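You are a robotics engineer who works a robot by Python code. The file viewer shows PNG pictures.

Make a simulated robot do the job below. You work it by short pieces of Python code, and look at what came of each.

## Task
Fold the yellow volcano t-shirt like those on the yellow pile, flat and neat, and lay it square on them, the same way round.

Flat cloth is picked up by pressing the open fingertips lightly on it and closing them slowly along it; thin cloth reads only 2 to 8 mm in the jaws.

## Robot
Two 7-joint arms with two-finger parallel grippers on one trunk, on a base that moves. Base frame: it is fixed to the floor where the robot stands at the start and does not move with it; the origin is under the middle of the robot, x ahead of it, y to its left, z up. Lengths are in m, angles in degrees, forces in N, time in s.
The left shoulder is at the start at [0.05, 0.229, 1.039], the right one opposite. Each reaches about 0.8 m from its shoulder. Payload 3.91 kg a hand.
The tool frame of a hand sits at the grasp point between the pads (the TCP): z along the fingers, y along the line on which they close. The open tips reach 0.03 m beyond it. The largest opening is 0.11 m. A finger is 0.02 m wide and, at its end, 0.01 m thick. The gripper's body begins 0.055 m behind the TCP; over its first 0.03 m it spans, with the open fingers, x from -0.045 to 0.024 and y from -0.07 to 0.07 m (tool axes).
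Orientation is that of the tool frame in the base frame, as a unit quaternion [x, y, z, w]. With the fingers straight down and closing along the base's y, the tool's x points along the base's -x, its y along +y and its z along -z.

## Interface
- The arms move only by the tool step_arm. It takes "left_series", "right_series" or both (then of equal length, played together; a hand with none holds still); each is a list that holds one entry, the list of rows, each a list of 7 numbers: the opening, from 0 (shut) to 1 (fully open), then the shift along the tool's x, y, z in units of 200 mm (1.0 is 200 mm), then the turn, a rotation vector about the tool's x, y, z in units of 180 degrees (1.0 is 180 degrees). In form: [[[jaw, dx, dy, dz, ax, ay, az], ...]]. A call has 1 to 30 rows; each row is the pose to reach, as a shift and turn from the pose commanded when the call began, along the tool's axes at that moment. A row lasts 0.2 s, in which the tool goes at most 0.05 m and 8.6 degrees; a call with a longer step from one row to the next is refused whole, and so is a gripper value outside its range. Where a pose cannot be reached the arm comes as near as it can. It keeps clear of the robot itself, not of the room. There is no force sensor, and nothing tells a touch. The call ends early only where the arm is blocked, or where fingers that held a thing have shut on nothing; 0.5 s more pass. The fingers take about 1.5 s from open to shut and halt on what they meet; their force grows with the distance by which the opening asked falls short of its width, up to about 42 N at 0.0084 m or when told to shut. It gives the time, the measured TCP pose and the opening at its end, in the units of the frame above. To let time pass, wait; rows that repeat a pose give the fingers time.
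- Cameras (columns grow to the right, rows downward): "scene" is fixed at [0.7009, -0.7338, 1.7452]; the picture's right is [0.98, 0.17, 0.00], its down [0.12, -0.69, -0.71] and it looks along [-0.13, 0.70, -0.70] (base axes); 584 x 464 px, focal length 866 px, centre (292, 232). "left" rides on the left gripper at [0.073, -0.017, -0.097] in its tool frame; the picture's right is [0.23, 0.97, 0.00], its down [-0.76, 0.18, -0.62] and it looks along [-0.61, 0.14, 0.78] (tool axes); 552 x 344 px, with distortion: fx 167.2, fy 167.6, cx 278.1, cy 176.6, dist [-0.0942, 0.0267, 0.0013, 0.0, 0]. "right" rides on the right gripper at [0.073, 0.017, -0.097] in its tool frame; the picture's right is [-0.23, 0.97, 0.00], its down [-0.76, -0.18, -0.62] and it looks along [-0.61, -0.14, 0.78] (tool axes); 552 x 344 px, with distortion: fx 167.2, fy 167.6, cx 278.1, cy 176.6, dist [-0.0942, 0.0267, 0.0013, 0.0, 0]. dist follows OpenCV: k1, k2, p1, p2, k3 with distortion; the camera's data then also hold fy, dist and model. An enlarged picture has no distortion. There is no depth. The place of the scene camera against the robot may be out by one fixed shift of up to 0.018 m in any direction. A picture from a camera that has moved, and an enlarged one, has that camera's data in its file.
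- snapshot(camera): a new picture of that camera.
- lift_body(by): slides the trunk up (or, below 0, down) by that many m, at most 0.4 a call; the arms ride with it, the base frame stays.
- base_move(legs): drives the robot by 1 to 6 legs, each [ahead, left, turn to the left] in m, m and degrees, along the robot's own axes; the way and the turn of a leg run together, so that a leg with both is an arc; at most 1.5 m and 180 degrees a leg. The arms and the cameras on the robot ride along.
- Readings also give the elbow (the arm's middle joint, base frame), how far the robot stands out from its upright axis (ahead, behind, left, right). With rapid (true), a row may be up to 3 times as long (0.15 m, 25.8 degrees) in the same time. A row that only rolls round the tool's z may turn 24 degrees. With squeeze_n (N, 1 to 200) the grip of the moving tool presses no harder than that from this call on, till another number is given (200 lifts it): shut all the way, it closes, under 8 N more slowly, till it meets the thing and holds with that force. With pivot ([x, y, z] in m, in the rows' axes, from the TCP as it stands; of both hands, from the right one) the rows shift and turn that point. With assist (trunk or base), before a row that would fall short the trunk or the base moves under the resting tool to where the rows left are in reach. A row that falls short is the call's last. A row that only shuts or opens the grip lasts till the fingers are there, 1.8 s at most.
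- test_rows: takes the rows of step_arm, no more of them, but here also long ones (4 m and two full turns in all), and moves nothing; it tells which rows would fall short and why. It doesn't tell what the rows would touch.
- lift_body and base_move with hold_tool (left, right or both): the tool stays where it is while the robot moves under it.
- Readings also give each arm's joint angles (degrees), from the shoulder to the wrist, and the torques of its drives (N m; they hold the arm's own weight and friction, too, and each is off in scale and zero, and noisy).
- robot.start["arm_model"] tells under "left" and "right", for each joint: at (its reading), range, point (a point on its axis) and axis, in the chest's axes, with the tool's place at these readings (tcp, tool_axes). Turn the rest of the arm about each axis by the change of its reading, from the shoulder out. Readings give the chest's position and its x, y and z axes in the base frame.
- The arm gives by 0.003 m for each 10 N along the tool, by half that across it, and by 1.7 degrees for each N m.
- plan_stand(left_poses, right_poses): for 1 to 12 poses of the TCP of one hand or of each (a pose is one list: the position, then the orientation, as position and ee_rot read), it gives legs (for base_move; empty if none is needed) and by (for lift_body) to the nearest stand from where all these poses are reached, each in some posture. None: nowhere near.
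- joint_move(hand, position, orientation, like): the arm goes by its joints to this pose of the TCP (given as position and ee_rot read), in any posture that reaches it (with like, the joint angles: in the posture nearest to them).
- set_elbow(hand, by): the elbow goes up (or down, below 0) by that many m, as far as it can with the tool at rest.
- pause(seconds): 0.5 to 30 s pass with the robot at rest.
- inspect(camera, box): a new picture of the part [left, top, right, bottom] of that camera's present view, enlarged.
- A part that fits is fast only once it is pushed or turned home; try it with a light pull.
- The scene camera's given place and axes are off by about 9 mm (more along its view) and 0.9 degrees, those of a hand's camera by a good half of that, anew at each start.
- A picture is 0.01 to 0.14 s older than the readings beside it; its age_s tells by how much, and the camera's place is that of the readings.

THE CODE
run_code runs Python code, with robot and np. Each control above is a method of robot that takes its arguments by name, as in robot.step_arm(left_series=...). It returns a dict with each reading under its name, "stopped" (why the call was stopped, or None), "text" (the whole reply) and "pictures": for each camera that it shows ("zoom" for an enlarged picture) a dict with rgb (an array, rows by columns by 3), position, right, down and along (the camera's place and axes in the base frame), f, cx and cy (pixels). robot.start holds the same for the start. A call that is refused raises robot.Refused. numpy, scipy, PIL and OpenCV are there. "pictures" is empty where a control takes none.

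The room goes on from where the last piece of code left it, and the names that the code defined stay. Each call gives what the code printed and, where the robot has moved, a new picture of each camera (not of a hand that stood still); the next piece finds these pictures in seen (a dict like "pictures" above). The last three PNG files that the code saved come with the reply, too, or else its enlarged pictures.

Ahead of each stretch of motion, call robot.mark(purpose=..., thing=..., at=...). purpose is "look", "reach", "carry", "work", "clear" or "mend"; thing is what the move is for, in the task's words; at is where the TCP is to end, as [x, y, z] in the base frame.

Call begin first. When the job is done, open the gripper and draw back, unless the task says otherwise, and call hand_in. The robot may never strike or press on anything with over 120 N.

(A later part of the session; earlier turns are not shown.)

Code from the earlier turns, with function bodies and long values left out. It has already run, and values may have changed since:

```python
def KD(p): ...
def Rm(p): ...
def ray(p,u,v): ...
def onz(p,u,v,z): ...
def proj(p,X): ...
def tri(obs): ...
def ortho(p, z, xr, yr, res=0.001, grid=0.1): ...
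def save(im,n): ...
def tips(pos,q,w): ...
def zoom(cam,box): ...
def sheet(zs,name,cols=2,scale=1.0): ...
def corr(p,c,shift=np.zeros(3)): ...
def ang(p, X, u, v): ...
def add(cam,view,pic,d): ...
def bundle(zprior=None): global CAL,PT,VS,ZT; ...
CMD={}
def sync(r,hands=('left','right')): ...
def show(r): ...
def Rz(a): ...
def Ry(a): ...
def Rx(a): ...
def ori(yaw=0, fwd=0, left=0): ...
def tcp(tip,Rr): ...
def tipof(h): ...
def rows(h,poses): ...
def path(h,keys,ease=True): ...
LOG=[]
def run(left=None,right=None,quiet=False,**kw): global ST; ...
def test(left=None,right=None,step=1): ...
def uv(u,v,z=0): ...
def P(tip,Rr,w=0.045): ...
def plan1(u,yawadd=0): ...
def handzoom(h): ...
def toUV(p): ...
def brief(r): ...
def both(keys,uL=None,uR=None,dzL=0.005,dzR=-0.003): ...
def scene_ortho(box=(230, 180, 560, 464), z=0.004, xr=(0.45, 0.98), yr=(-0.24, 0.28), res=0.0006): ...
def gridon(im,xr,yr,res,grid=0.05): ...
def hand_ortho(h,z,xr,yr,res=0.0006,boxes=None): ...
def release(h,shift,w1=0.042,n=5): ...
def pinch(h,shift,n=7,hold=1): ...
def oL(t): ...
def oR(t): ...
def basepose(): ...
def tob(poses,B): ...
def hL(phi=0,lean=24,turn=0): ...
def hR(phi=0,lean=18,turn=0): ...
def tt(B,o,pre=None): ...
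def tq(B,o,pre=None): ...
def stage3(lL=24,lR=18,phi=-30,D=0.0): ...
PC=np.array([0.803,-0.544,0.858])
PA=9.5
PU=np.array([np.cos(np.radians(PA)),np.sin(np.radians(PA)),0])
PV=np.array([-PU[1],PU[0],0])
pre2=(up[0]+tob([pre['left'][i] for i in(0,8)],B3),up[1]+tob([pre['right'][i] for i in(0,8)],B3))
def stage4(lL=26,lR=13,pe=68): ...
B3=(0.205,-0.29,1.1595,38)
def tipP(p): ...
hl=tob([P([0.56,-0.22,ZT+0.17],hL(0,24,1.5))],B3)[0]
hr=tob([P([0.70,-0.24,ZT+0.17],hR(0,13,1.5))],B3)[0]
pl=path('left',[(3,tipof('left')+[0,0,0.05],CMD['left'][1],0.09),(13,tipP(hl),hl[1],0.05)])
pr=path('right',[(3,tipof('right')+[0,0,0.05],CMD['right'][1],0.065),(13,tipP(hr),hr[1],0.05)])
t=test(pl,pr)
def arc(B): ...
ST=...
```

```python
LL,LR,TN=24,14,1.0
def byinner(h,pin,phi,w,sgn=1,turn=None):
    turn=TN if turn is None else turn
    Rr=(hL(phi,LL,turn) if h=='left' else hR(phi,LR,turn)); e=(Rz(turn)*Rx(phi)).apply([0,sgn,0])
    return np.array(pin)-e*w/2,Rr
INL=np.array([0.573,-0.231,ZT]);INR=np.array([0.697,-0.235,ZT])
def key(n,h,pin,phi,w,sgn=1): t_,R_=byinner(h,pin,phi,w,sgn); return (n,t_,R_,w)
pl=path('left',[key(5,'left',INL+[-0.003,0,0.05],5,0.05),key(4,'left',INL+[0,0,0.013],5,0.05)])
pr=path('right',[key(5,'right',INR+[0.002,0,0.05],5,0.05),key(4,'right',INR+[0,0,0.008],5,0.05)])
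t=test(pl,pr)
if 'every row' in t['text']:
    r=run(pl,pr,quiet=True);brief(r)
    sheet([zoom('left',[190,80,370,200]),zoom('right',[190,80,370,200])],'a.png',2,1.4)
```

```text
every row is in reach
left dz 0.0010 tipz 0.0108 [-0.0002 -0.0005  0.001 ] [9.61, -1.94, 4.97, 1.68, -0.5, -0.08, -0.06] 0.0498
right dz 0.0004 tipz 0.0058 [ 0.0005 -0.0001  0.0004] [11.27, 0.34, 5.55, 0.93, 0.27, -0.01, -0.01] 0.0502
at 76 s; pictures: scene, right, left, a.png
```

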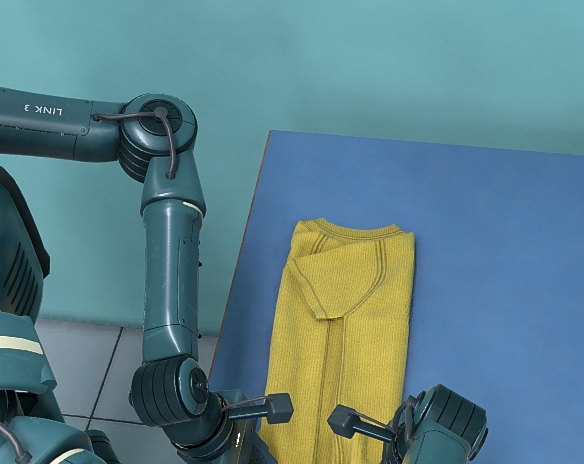

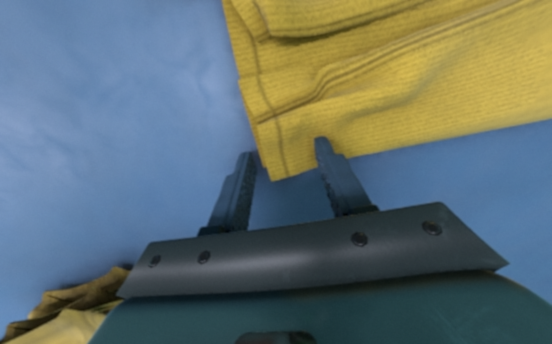

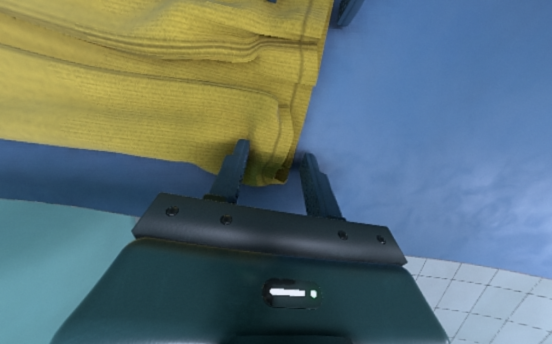

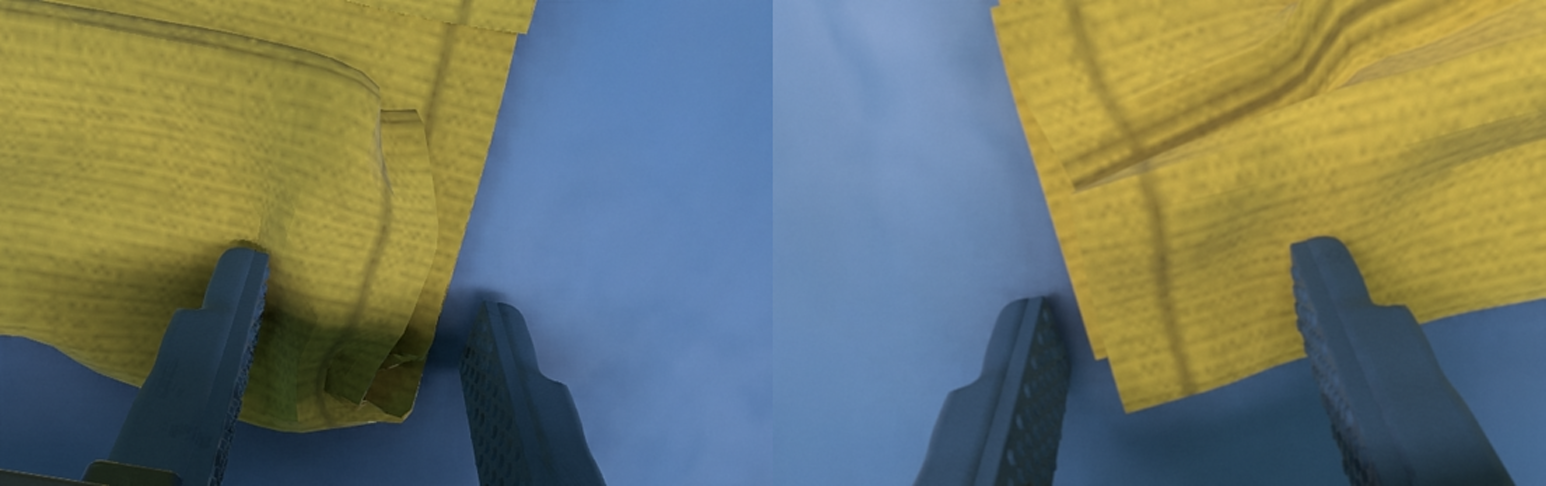

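```python
INL=np.array([0.572,-0.231,ZT]);INR=np.array([0.691,-0.235,ZT])
pl=path('left',[key(2,'left',INL+[0,0,0.0095],5,0.05)]);pr=path('right',[key(2,'right',INR+[0,0,0.0015],5,0.05)])
t=test(pl,pr)
if 'every row' in t['text']:
    r=run(pl,pr,quiet=True);brief(r)
    sheet([zoom('left',[215,110,345,200]),zoom('right',[215,110,345,200])],'a.png',2,1.4)
```

```text
every row is in reach
left dz 0.0021 tipz 0.0073 [ 0.0004 -0.0001  0.0021] [7.15, -2.41, 3.92, 2.3, 0.16, -0.14, -0.13] 0.0498
right dz 0.0038 tipz -0.0007 [ 0.0028 -0.0002  0.0038] [7.38, -0.8, 2.86, 2.74, 1.05, -0.46, 0.02] 0.0506
at 77 s; pictures: scene, right, a.png
```

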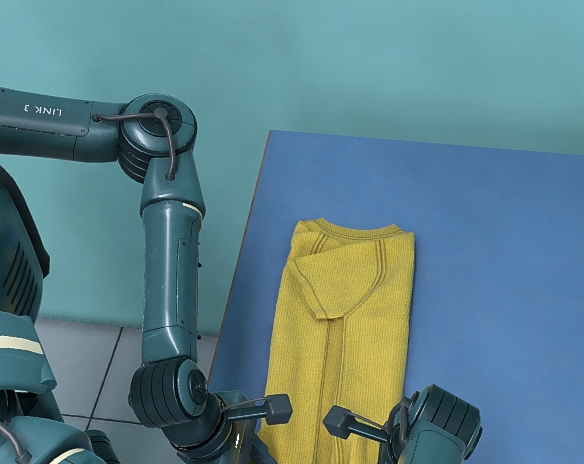

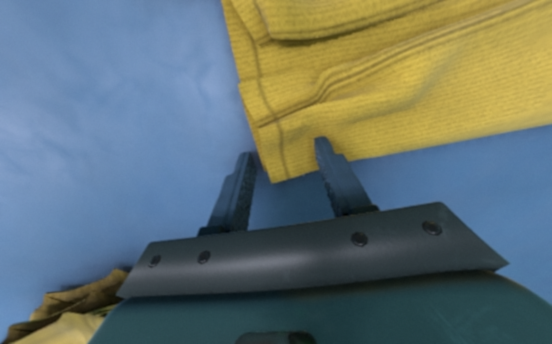

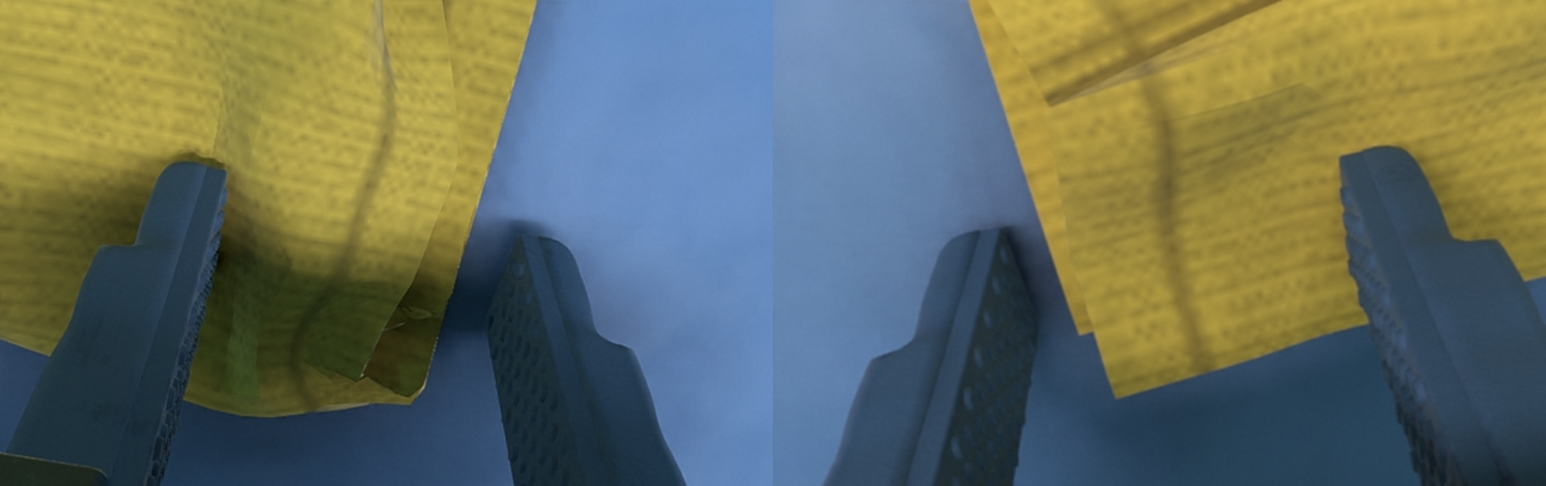

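```python
robot.mark(purpose='work',thing='yellow volcano t-shirt, pinch the hem',at=[0.56,-0.235,0.835])
def gather(h,pin,w0,th,sgn=1,n=9,phimax=12,drift=0.0):
    out=[]
    for i in range(1,n+1):
        w=w0*(1-i/n); we=max(w,0.008); phi=sgn*min(phimax,np.degrees(np.arcsin(min(1,th/(we+0.008)))))
        t_,R_=byinner(h,np.array(pin)+[0,drift*i/n,0],phi,we,sgn); out.append((tcp(t_,R_),R_,w/0.11))
    return out+[out[-1]]
pl=gather('left',INL+[0,0,0.009],0.05,0.005);pr=gather('right',INR+[0.002,0,0.0025],0.05,0.005)
t=test(pl,pr)
if 'every row' in t['text']:
    r=run(pl,pr,quiet=True);brief(r)
    sheet([zoom('left',[190,60,370,200]),zoom('right',[190,60,370,200])],'a.png',2,1.4)
```

```text
every row is in reach
left dz 0.0021 tipz 0.0082 [-0.0004 -0.0008  0.0021] [8.49, -1.99, 3.94, 0.84, -0.17, 0.14, -0.08] 0.0082
right dz 0.0016 tipz 0.0017 [ 0.0001 -0.0022  0.0016] [9.58, -1.02, 5.37, 1.63, 0.36, -0.97, -0.11] 0.0072
at 84 s; pictures: scene, right, left, a.png
```

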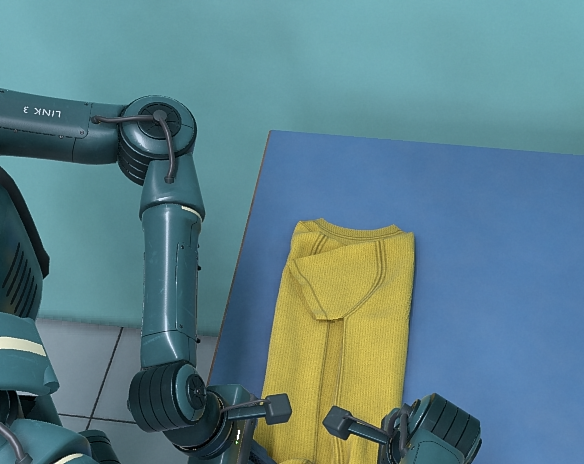

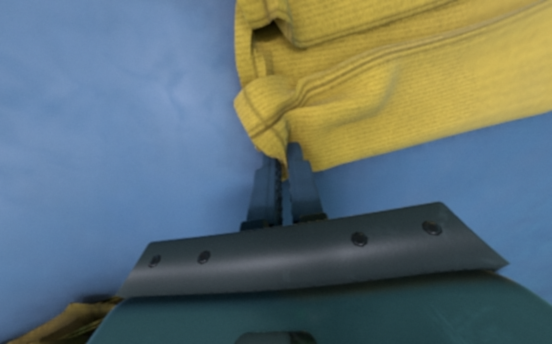

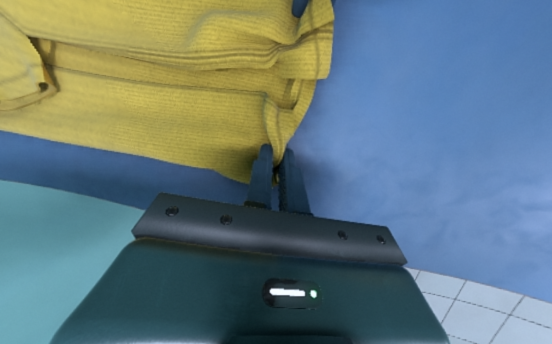

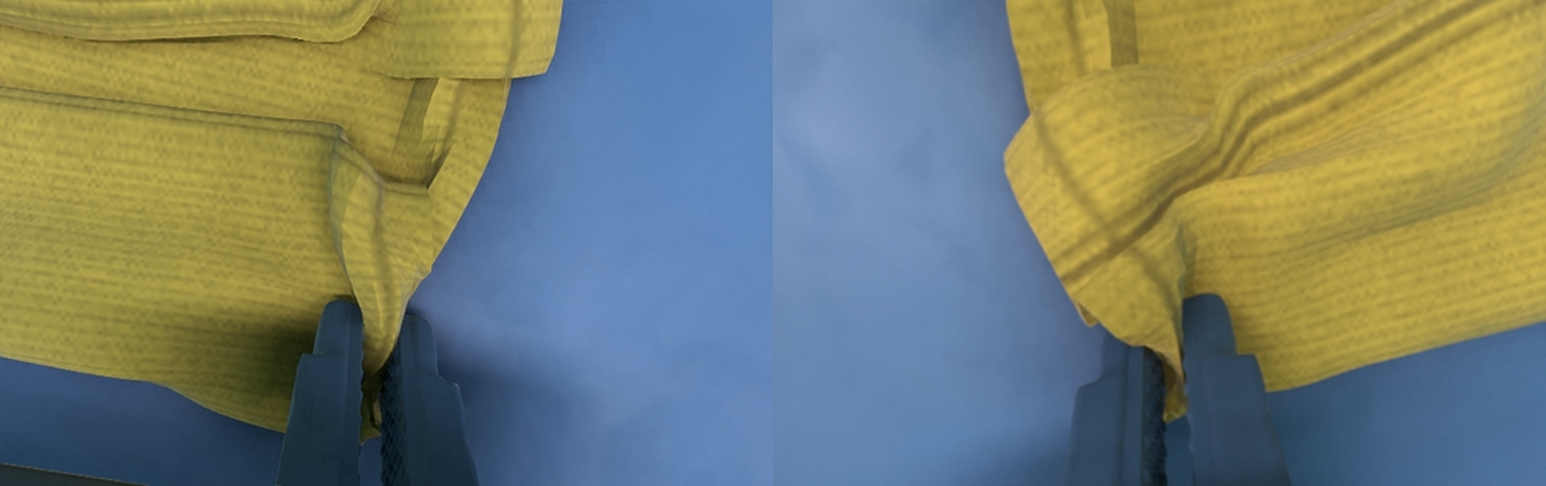

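```python
robot.mark(purpose='work',thing='yellow volcano t-shirt, fold the hem up to the shoulders',at=[0.56,-0.07,0.85])
XL,XR=0.571,0.693; DZL,DZR=0.005,0.0
def two(keys,xl=None,xr=None,w=0):
    return (path('left',[(n,[(XL if xl is None else xl),y+0.002,ZT+z+DZL],hL(p,LL,TN),w) for n,y,z,p in keys]),path('right',[(n,[(XR if xr is None else xr),y-0.001,ZT+z+DZR],hR(p,LR,TN),w) for n,y,z,p in keys]))
pl,pr=two([(4,-0.245,0.05,14),(7,-0.255,0.15,8),(5,-0.245,0.205,0)])
t=test(pl,pr)
if 'every row' in t['text']:
    r=run(pl,pr,quiet=True);brief(r)
    save(scene_ortho(xr=(0.48,0.78),z=0.006),'o.png')
    sheet([zoom('left',[0,0,400,250]),zoom('right',[150,0,552,250])],'a.png',2,1.4)
```

```text
every row is in reach
left dz 0.0001 tipz 0.2100 [-0.0003 -0.0006  0.0001] [10.16, -0.43, 5.99, 0.2, -0.45, -0.1, -0.06] 0.0077
right dz 0.0001 tipz 0.2050 [0.     0.0002 0.0001] [11.29, -1.66, 6.02, -0.43, 0.33, 0.07, -0.04] 0.0045
at 87 s; pictures: scene, right, left, o.png, a.png
```

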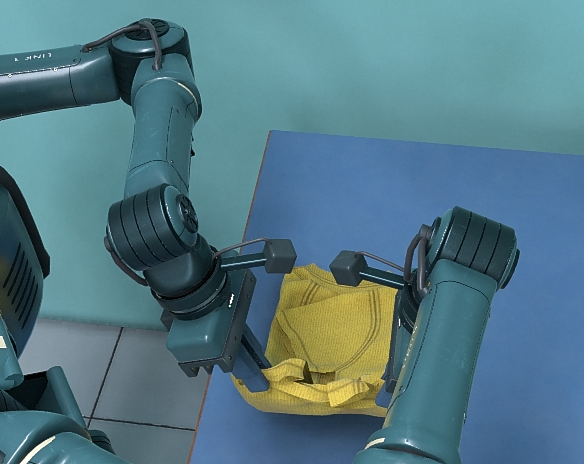

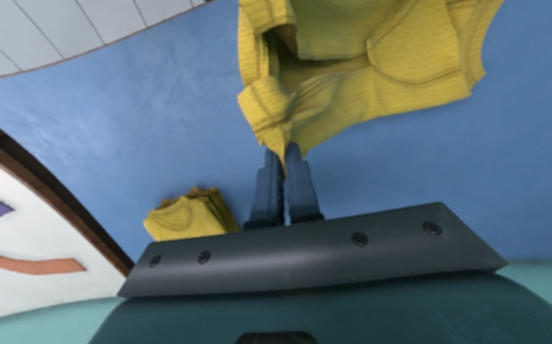

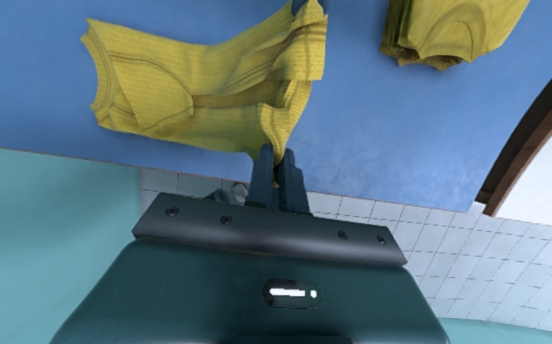

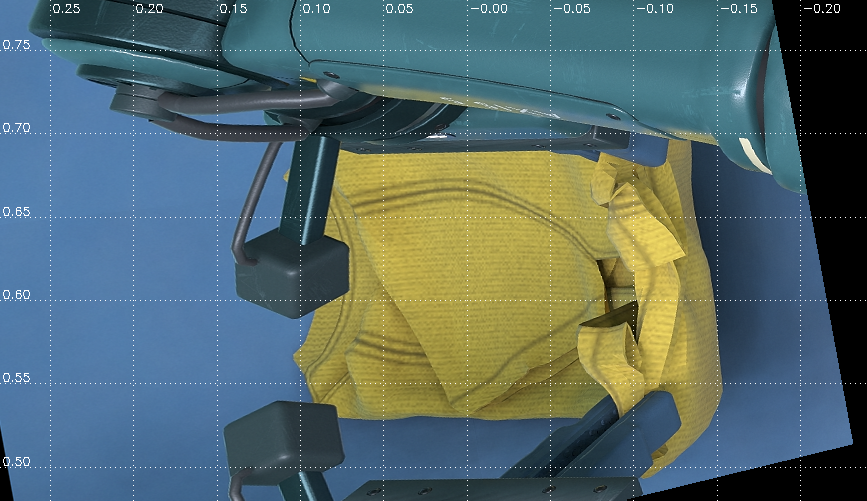

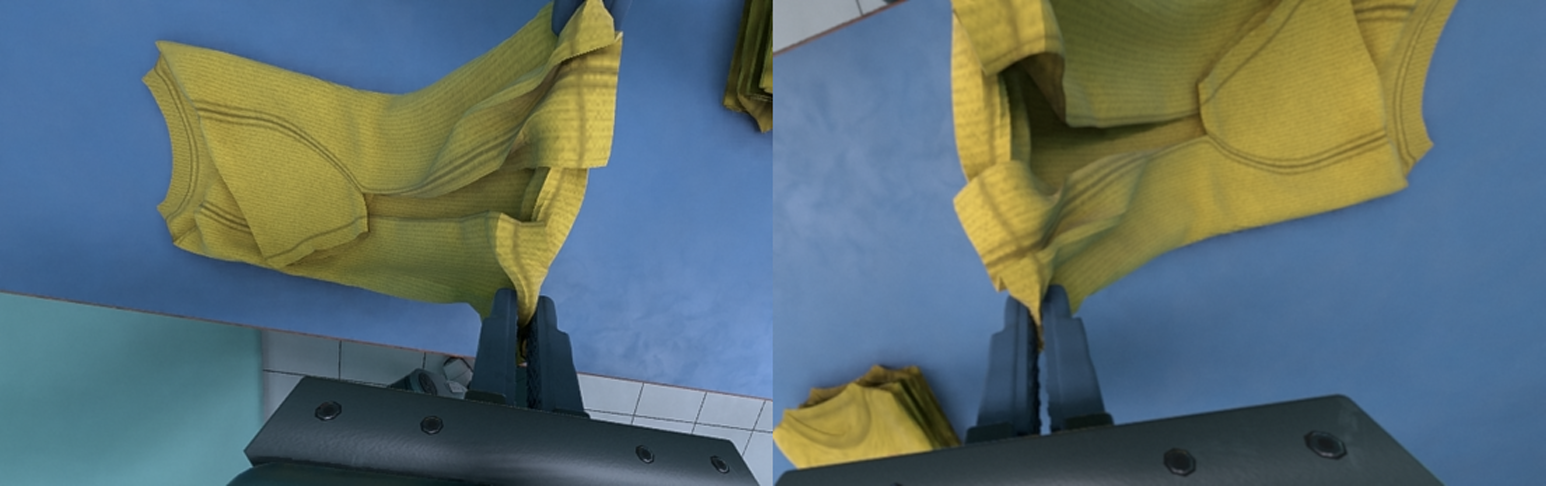

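```python
B3=(0.205,-0.19,1.1595,38.5)
def basego(B):
    global ST
    r=robot.base_move(legs=[arc(B)]); ST=r; sync(r); LOG.append(r); return r
# test the rest of the fold from the new stand first
c,hd=basepose(); sh=np.array([B3[0]-c[0],B3[1]-c[1],0])
XL,XR=0.562,0.684
pl,pr=two([(5,-0.06-0.1,0.175,-10),(5,0.005-0.1,0.115,-18),(5,0.04-0.1,0.05,-22),(3,0.05-0.1,0.02,-22)])
t=test(pl,pr)
if 'every row' in t['text']:
    r=basego(B3); show(r)
    pl,pr=two([(5,-0.06,0.175,-10),(5,0.003,0.115,-18),(5,0.035,0.055,-22)])
    t=test(pl,pr)
    if 'every row' in t['text']:
        r=run(pl,pr,quiet=True);brief(r)
        save(scene_ortho(xr=(0.48,0.78),z=0.006),'o.png')
        sheet([zoom('left',[100,0,500,250]),zoom('right',[50,0,450,250])],'a.png',2,1.4)
```

```text
every row is in reach
t 88.6 stopped None
left [0.5557, -0.1368, 1.0378] cmd [ 0.5557 -0.1368  1.0378] q [0.978, 0.008, 0.209, 0.0] w 0.0077 
   j [91.9, -11.4, -81.6, 102.7, -109.9, 91.4, 75.2] tq [9.83, -0.52, 6.13, 0.87, -0.43, -0.22, -0.12] elbow [0.3868, 0.1452, 1.1709]
right [0.6963, -0.1394, 1.0348] cmd [ 0.6963 -0.1394  1.0348] q [-0.008, 0.993, -0.004, -0.12] w 0.0045 
   j [108.0, 59.2, -102.1, 103.1, -66.7, 93.7, -98.9] tq [11.31, -1.61, 5.84, -0.89, 0.28, 0.13, -0.02] elbow [0.6781, -0.4329, 1.2089]
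base [0.2034, -0.1844, 38.4] chest [0.205, -0.1872, 1.1588] out [0.51, 0.3, 0.3, 0.55]
every row is in reach
left dz 0.0005 tipz 0.0600 [-0.0005 -0.0005  0.0005] [12.29, -0.58, 5.86, 3.13, -0.06, -0.47, -0.09] 0.0074
right dz 0.0009 tipz 0.0550 [-0.0002 -0.0005  0.0009] [16.89, 0.03, 3.72, -0.83, 0.14, 0.37, -0.03] 0.0045
at 93 s; pictures: scene, right, left, o.png, a.png
```

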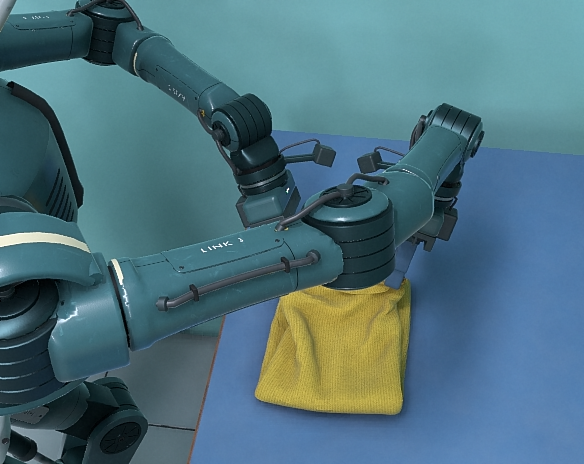

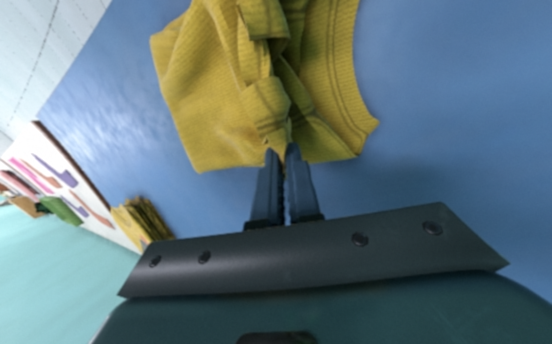

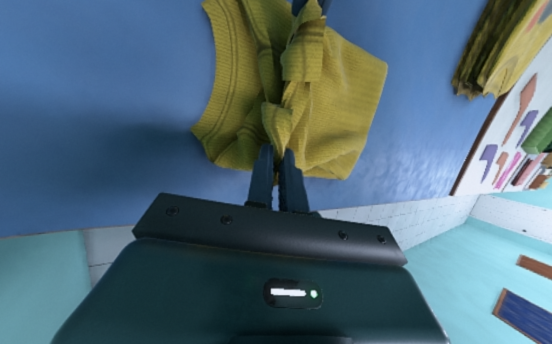

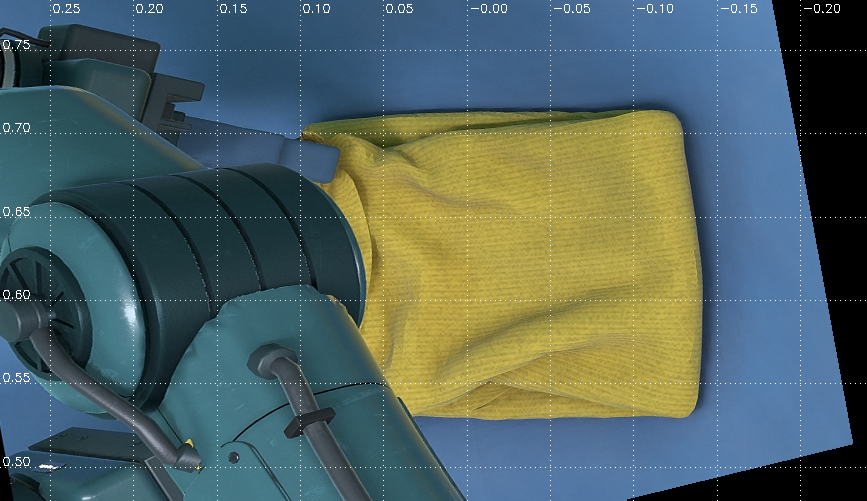

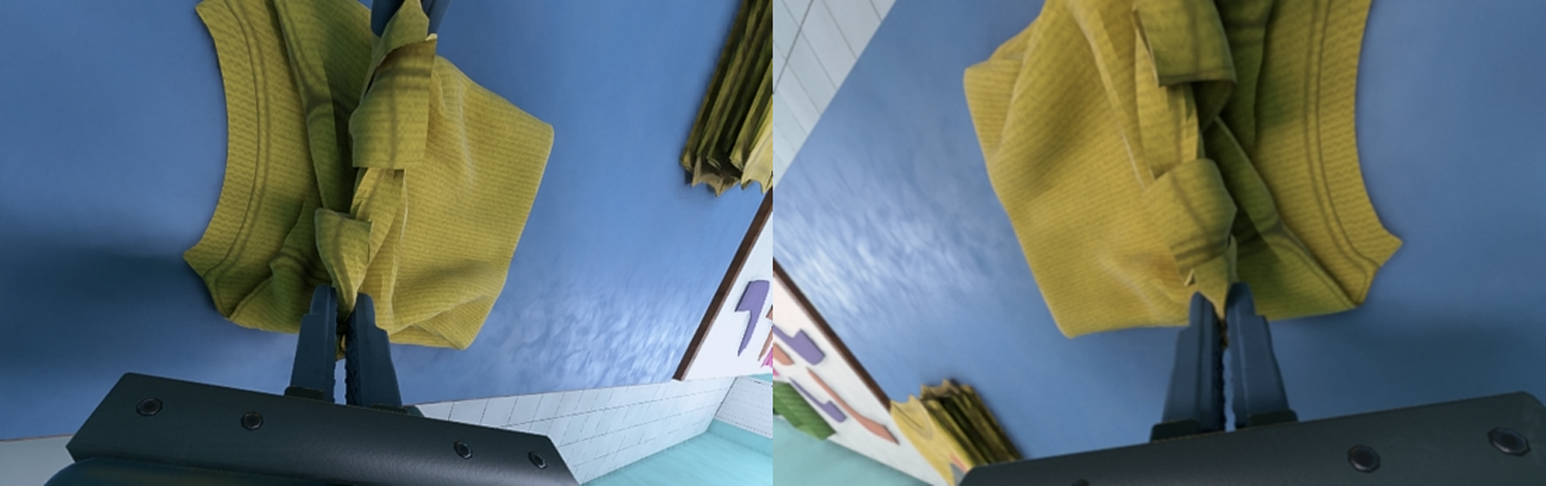

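```python
XL,XR=0.560,0.684
pl,pr=two([(4,0.047,0.022,-22)])
t=test(pl,pr)
if 'every row' in t['text']:
    r=run(pl,pr,quiet=True);brief(r)
    pl=path('left',[key(5,'left',[XL,0.047,ZT+0.033],-8,0.05,-1)],ease=False);pr=path('right',[key(5,'right',[XR,0.044,ZT+0.028],-8,0.05,-1)],ease=False)
    t=test(pl,pr)
    if 'every row' in t['text']:
        r=run(pl,pr,quiet=True);brief(r)
    save(scene_ortho(xr=(0.48,0.78),z=0.006),'o.png')
    sheet([zoom('left',[130,0,450,220]),zoom('right',[110,0,430,220])],'a.png',2,1.4)
```

```text
every row is in reach
left dz 0.0003 tipz 0.0270 [-0.0003 -0.0005  0.0003] [11.65, -0.07, 5.16, 3.08, 0.04, -0.55, -0.14] 0.0074
right dz 0.0010 tipz 0.0220 [ 0.0004 -0.0004  0.001 ] [17.03, 0.38, 2.87, -0.45, 0.09, 0.3, -0.01] 0.0045
every row is in reach
left dz 0.0009 tipz 0.0295 [ 0.0002 -0.0008  0.0009] [11.77, -1.08, 5.59, 2.73, -0.22, -0.29, -0.13] 0.0498
right dz 0.0019 tipz 0.0245 [ 0.     -0.0005  0.0019] [16.57, -0.43, 4.35, -0.65, 0.31, 0.27, -0.1] 0.0501
at 96 s; pictures: scene, right, left, o.png, a.png
```

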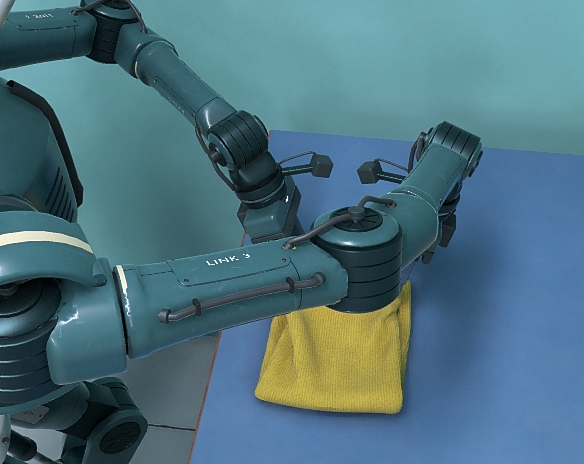

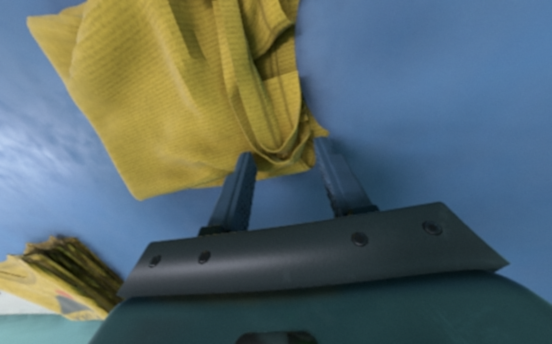

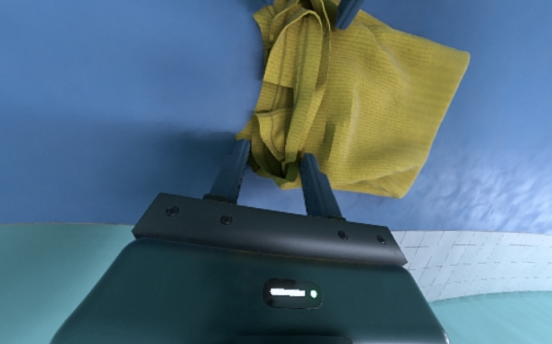

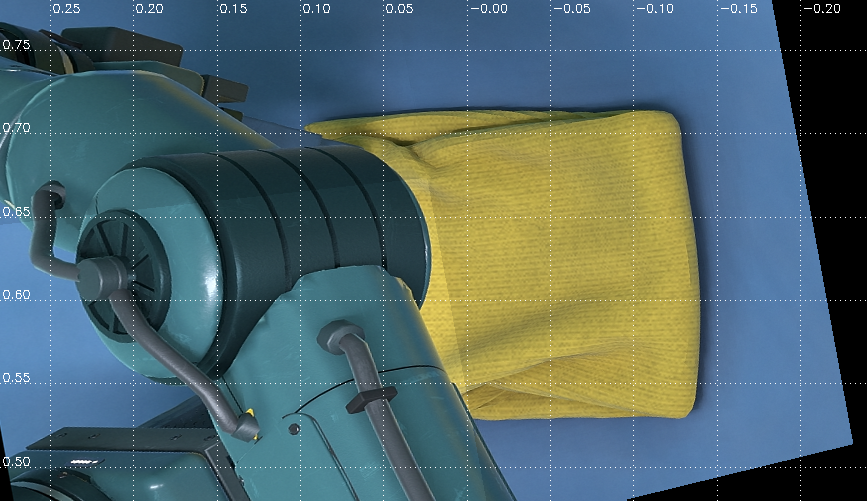

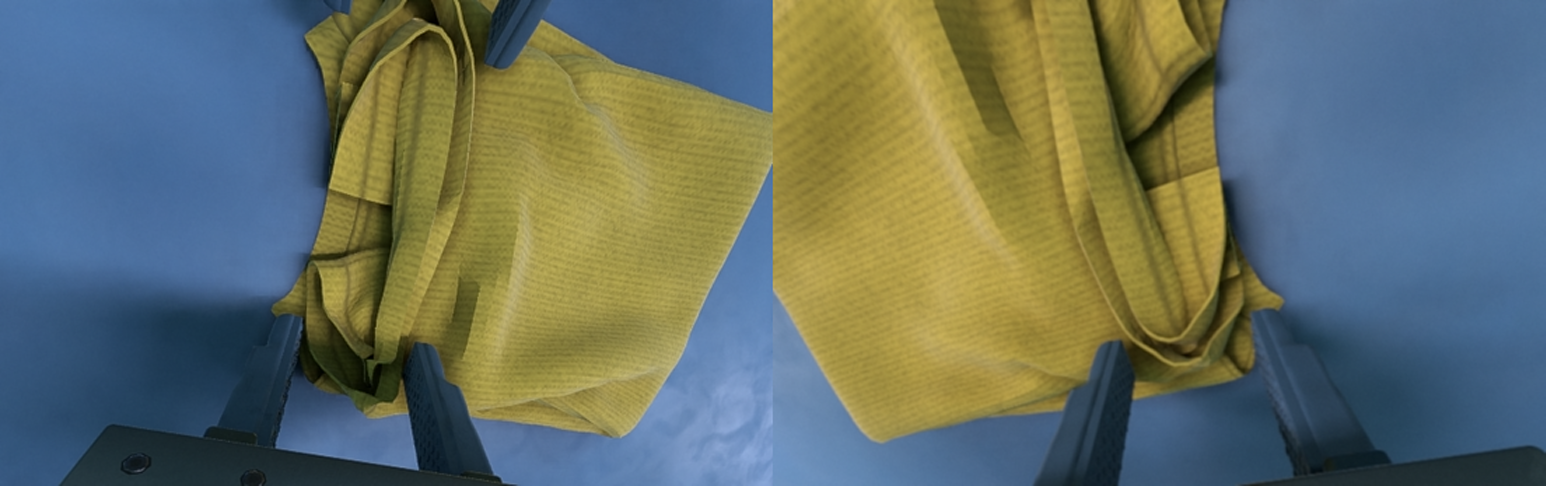

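```python
robot.mark(purpose='work',thing='yellow volcano t-shirt, smooth the hem',at=[0.56,0.10,0.85])
pl=path('left',[key(2,'left',[XL+0.004,0.052,ZT+0.027],-6,0.05,-1),key(5,'left',[XL+0.004,0.093,ZT+0.024],0,0.025,-1),key(3,'left',[XL+0.004,0.10,ZT+0.06],0,0.025,-1)])
pr=path('right',[key(2,'right',[XR-0.003,0.05,ZT+0.021],-6,0.05,-1),key(5,'right',[XR-0.003,0.091,ZT+0.018],0,0.025,-1),key(3,'right',[XR-0.003,0.098,ZT+0.055],0,0.025,-1)])
t=test(pl,pr)
if 'every row' in t['text']:
    r=run(pl,pr,quiet=True);brief(r)
    save(scene_ortho(xr=(0.48,0.78),z=0.006),'o.png')
    sheet([zoom('left',[200,0,520,220]),zoom('right',[40,0,360,220])],'a.png',2,1.4)
```

```text
every row is in reach
left dz 0.0010 tipz 0.0600 [-0.0005 -0.0008  0.001 ] [12.64, -0.75, 5.77, 2.31, -0.19, -0.21, -0.14] 0.0253
right dz 0.0016 tipz 0.0550 [ 0.0003 -0.0009  0.0016] [16.87, -0.36, 4.34, -0.41, 0.28, 0.11, -0.03] 0.025
at 98 s; pictures: scene, right, left, o.png, a.png
```

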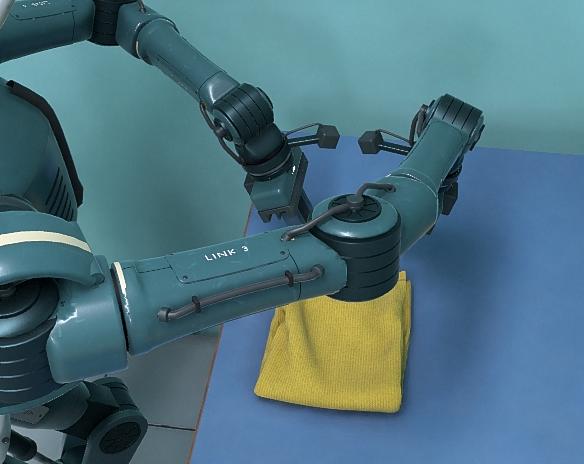

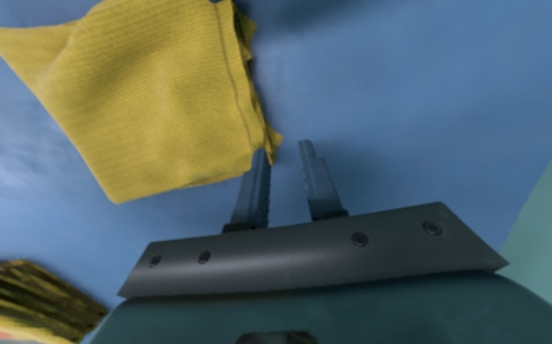

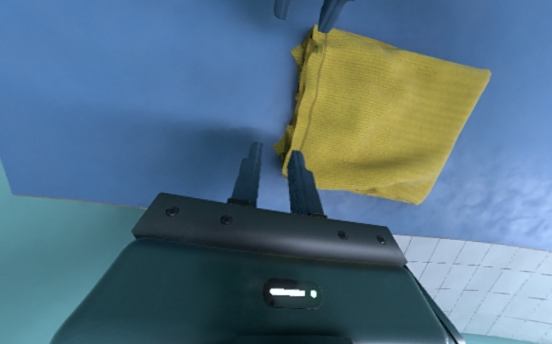

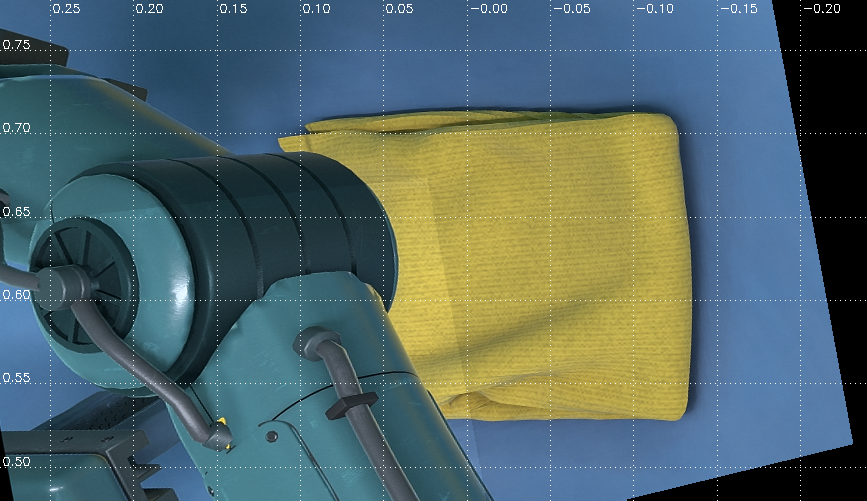

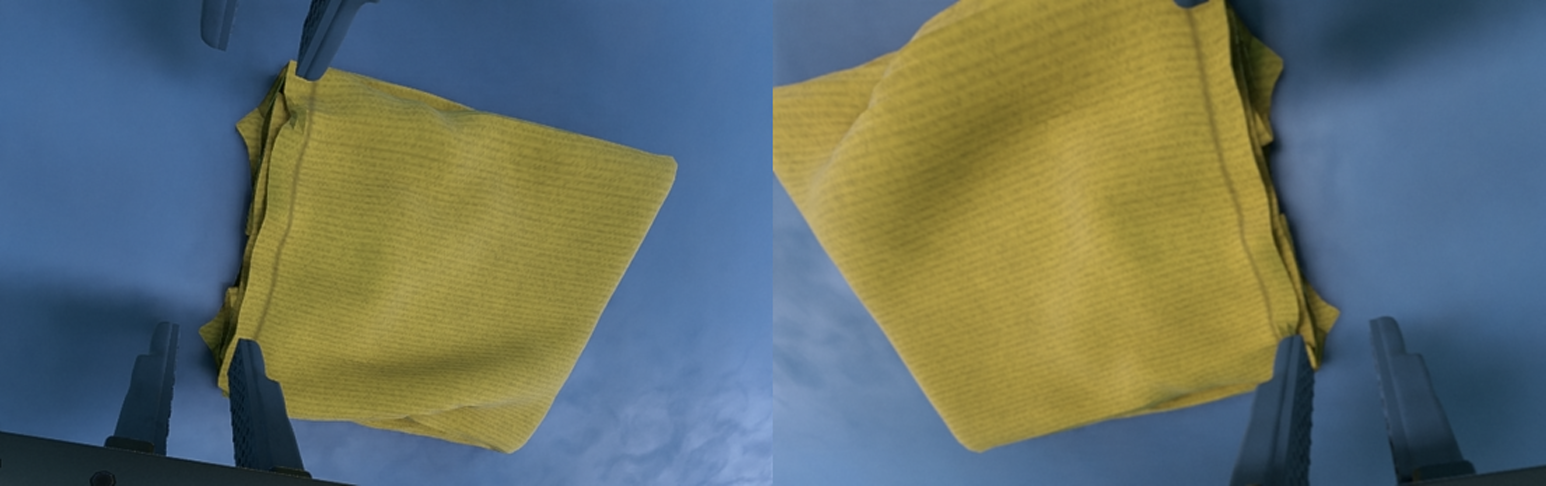

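```python
save(np.vstack([hand_ortho('left',0.015,(0.50,0.74),(-0.17,0.14),0.0004),hand_ortho('right',0.015,(0.50,0.74),(-0.17,0.14),0.0004)]),'p.png')
A1=zoom('left',[260,10,360,100]);A2=zoom('left',[255,110,355,200]);A3=zoom('right',[200,0,300,80]);A4=zoom('right',[205,100,305,190])
print(sheet([A1,A2,A3,A4],'a.png',2,1.4))
S5=zoom('scene',[240,290,425,425]);sheet([S5],'c.png',1,1.6)
```

```text
(552, 347)
at 98 s; pictures: p.png, a.png, c.png
```

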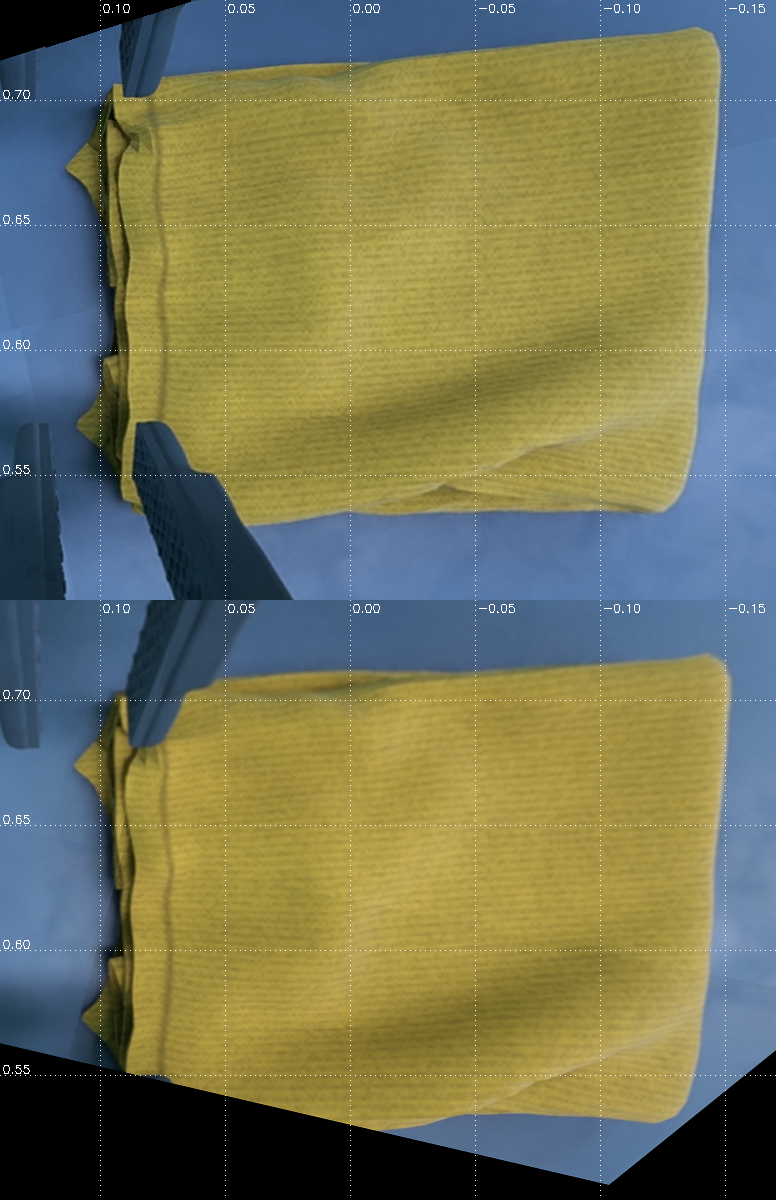

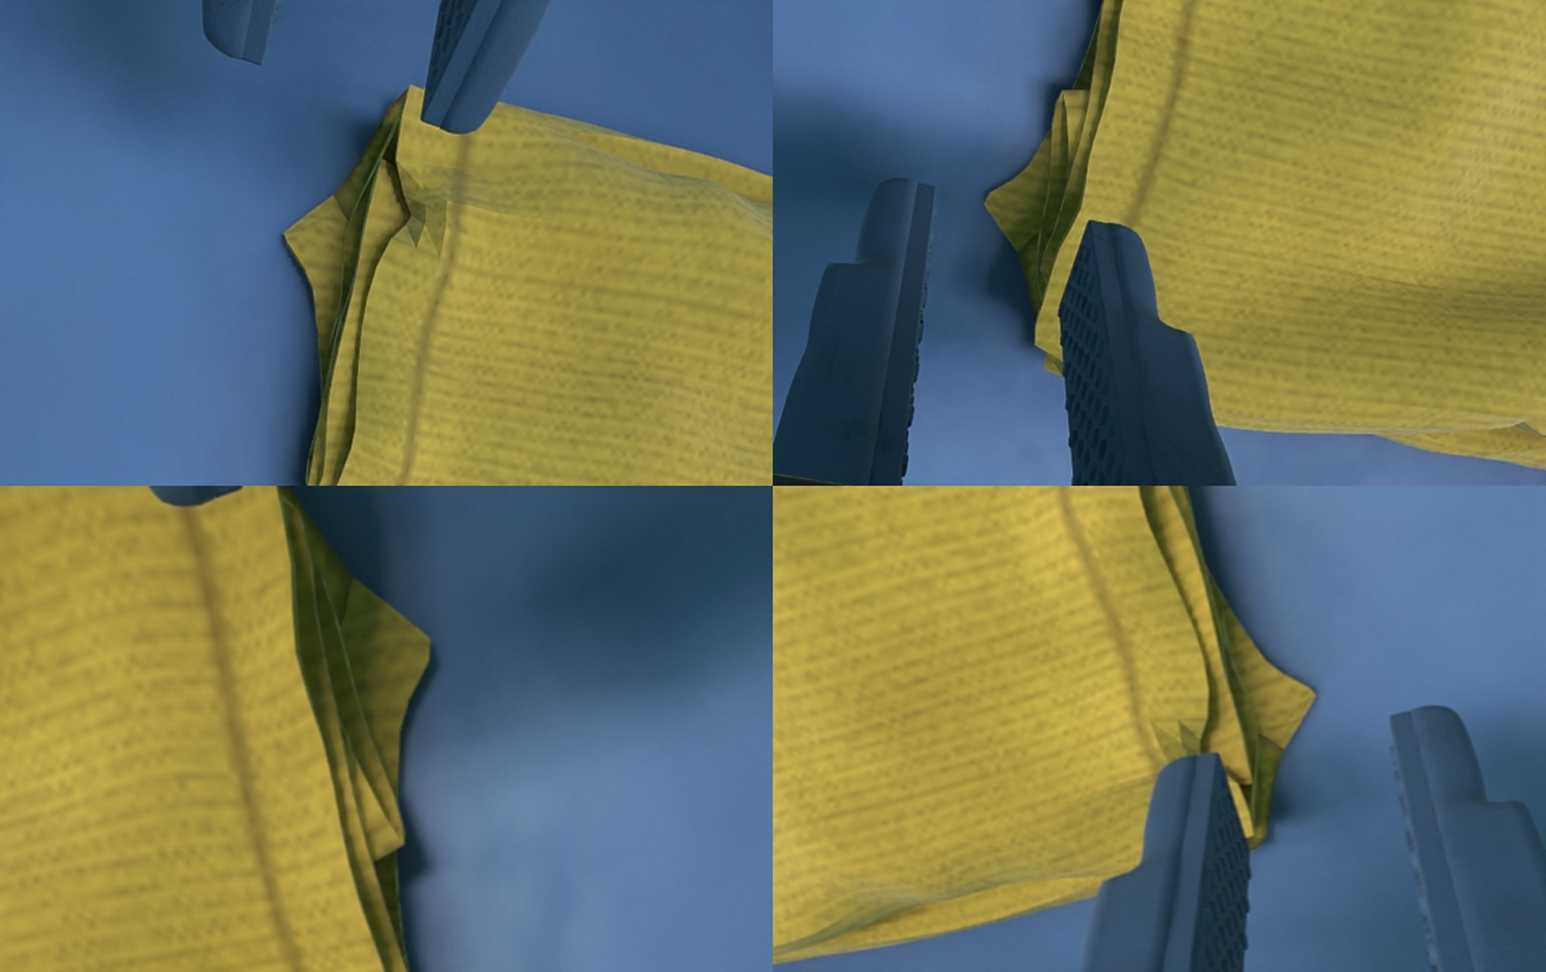

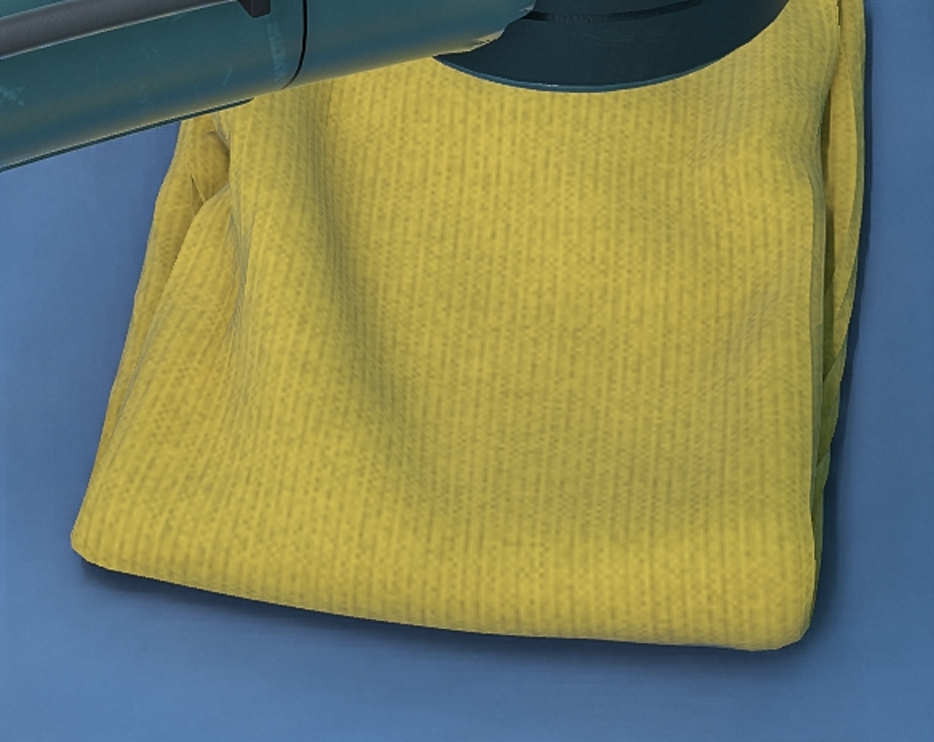

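```python
robot.mark(purpose='reach',thing='folded yellow volcano t-shirt, open end at both shoulders',at=[0.545,0.08,0.84])
W4=0.056
INL=np.array([0.558,0.052,ZT]);INR=np.array([0.686,0.053,ZT])
pl=path('left',[key(4,'left',INL+[0,0.004,0.055],-8,W4,-1),key(4,'left',INL+[0,0,0.017],-10,W4,-1)])
pr=path('right',[key(4,'right',INR+[0,0.004,0.05],-8,W4,-1),key(4,'right',INR+[0,0,0.010],-10,W4,-1)])
t=test(pl,pr)
if 'every row' in t['text']:
    r=run(pl,pr,quiet=True);brief(r)
    sheet([zoom('left',[190,80,370,200]),zoom('right',[190,80,370,200])],'a.png',2,1.4)
```

```text
every row is in reach
left dz 0.0021 tipz 0.0121 [-0.     -0.0008  0.0021] [10.93, -0.89, 4.32, 1.94, -0.07, -0.17, -0.1] 0.0555
right dz 0.0014 tipz 0.0051 [-0.0001 -0.0008  0.0014] [16.74, -0.69, 3.5, -1.09, 0.21, 0.24, -0.09] 0.0563
at 101 s; pictures: scene, right, left, a.png
```

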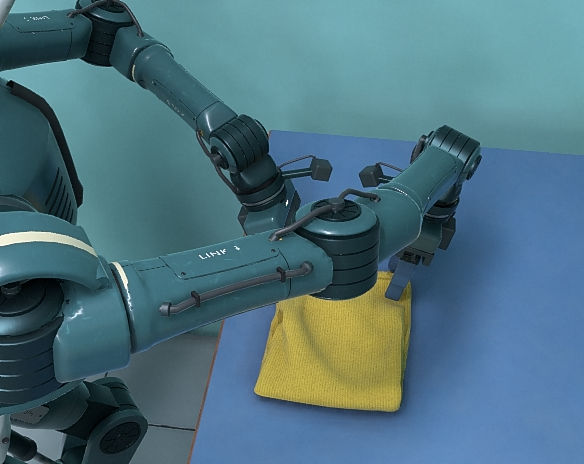

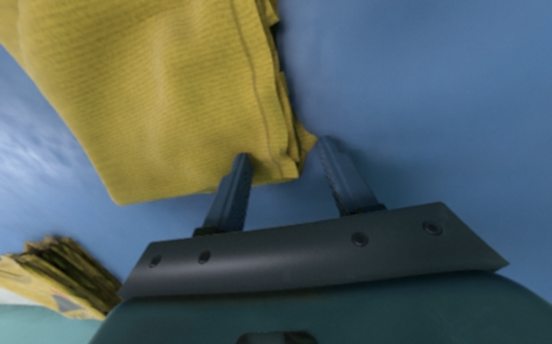

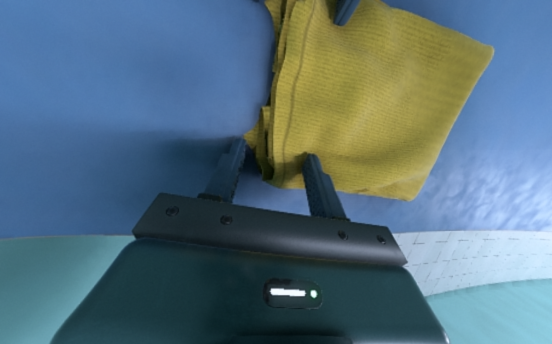

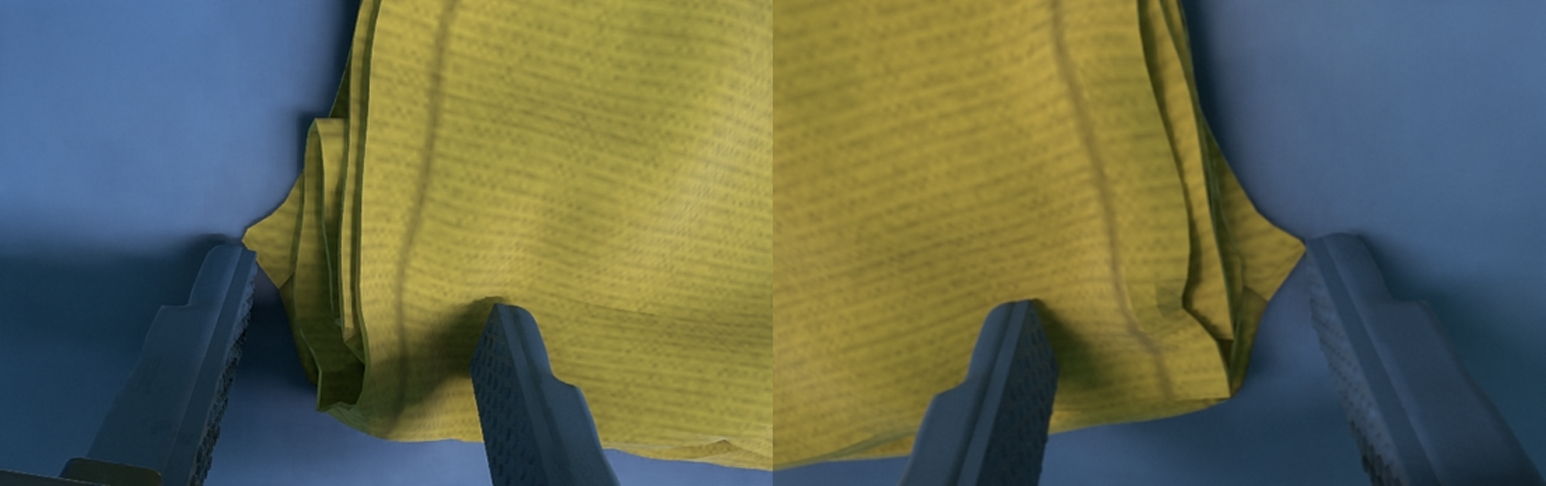

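```python
pl=path('left',[key(2,'left',INL+[0,0,0.0155],-11.5,W4,-1)]);pr=path('right',[key(2,'right',INR+[0,0,0.007],-10,W4,-1)])
r=run(pl,pr,quiet=True);brief(r)
sheet([zoom('left',[205,110,345,200]),zoom('right',[215,110,355,200])],'a.png',2,1.4)
```

```text
left dz 0.0048 tipz 0.0099 [-0.0001 -0.0005  0.0048] [8.48, 0.27, 3.06, 1.47, 0.01, -0.1, -0.07] 0.0554
right dz 0.0028 tipz 0.0021 [-0.0004 -0.0009  0.0028] [14.89, -0.5, 3.27, -0.1, 0.21, 0.09, -0.07] 0.0563
at 103 s; pictures: scene, a.png
```

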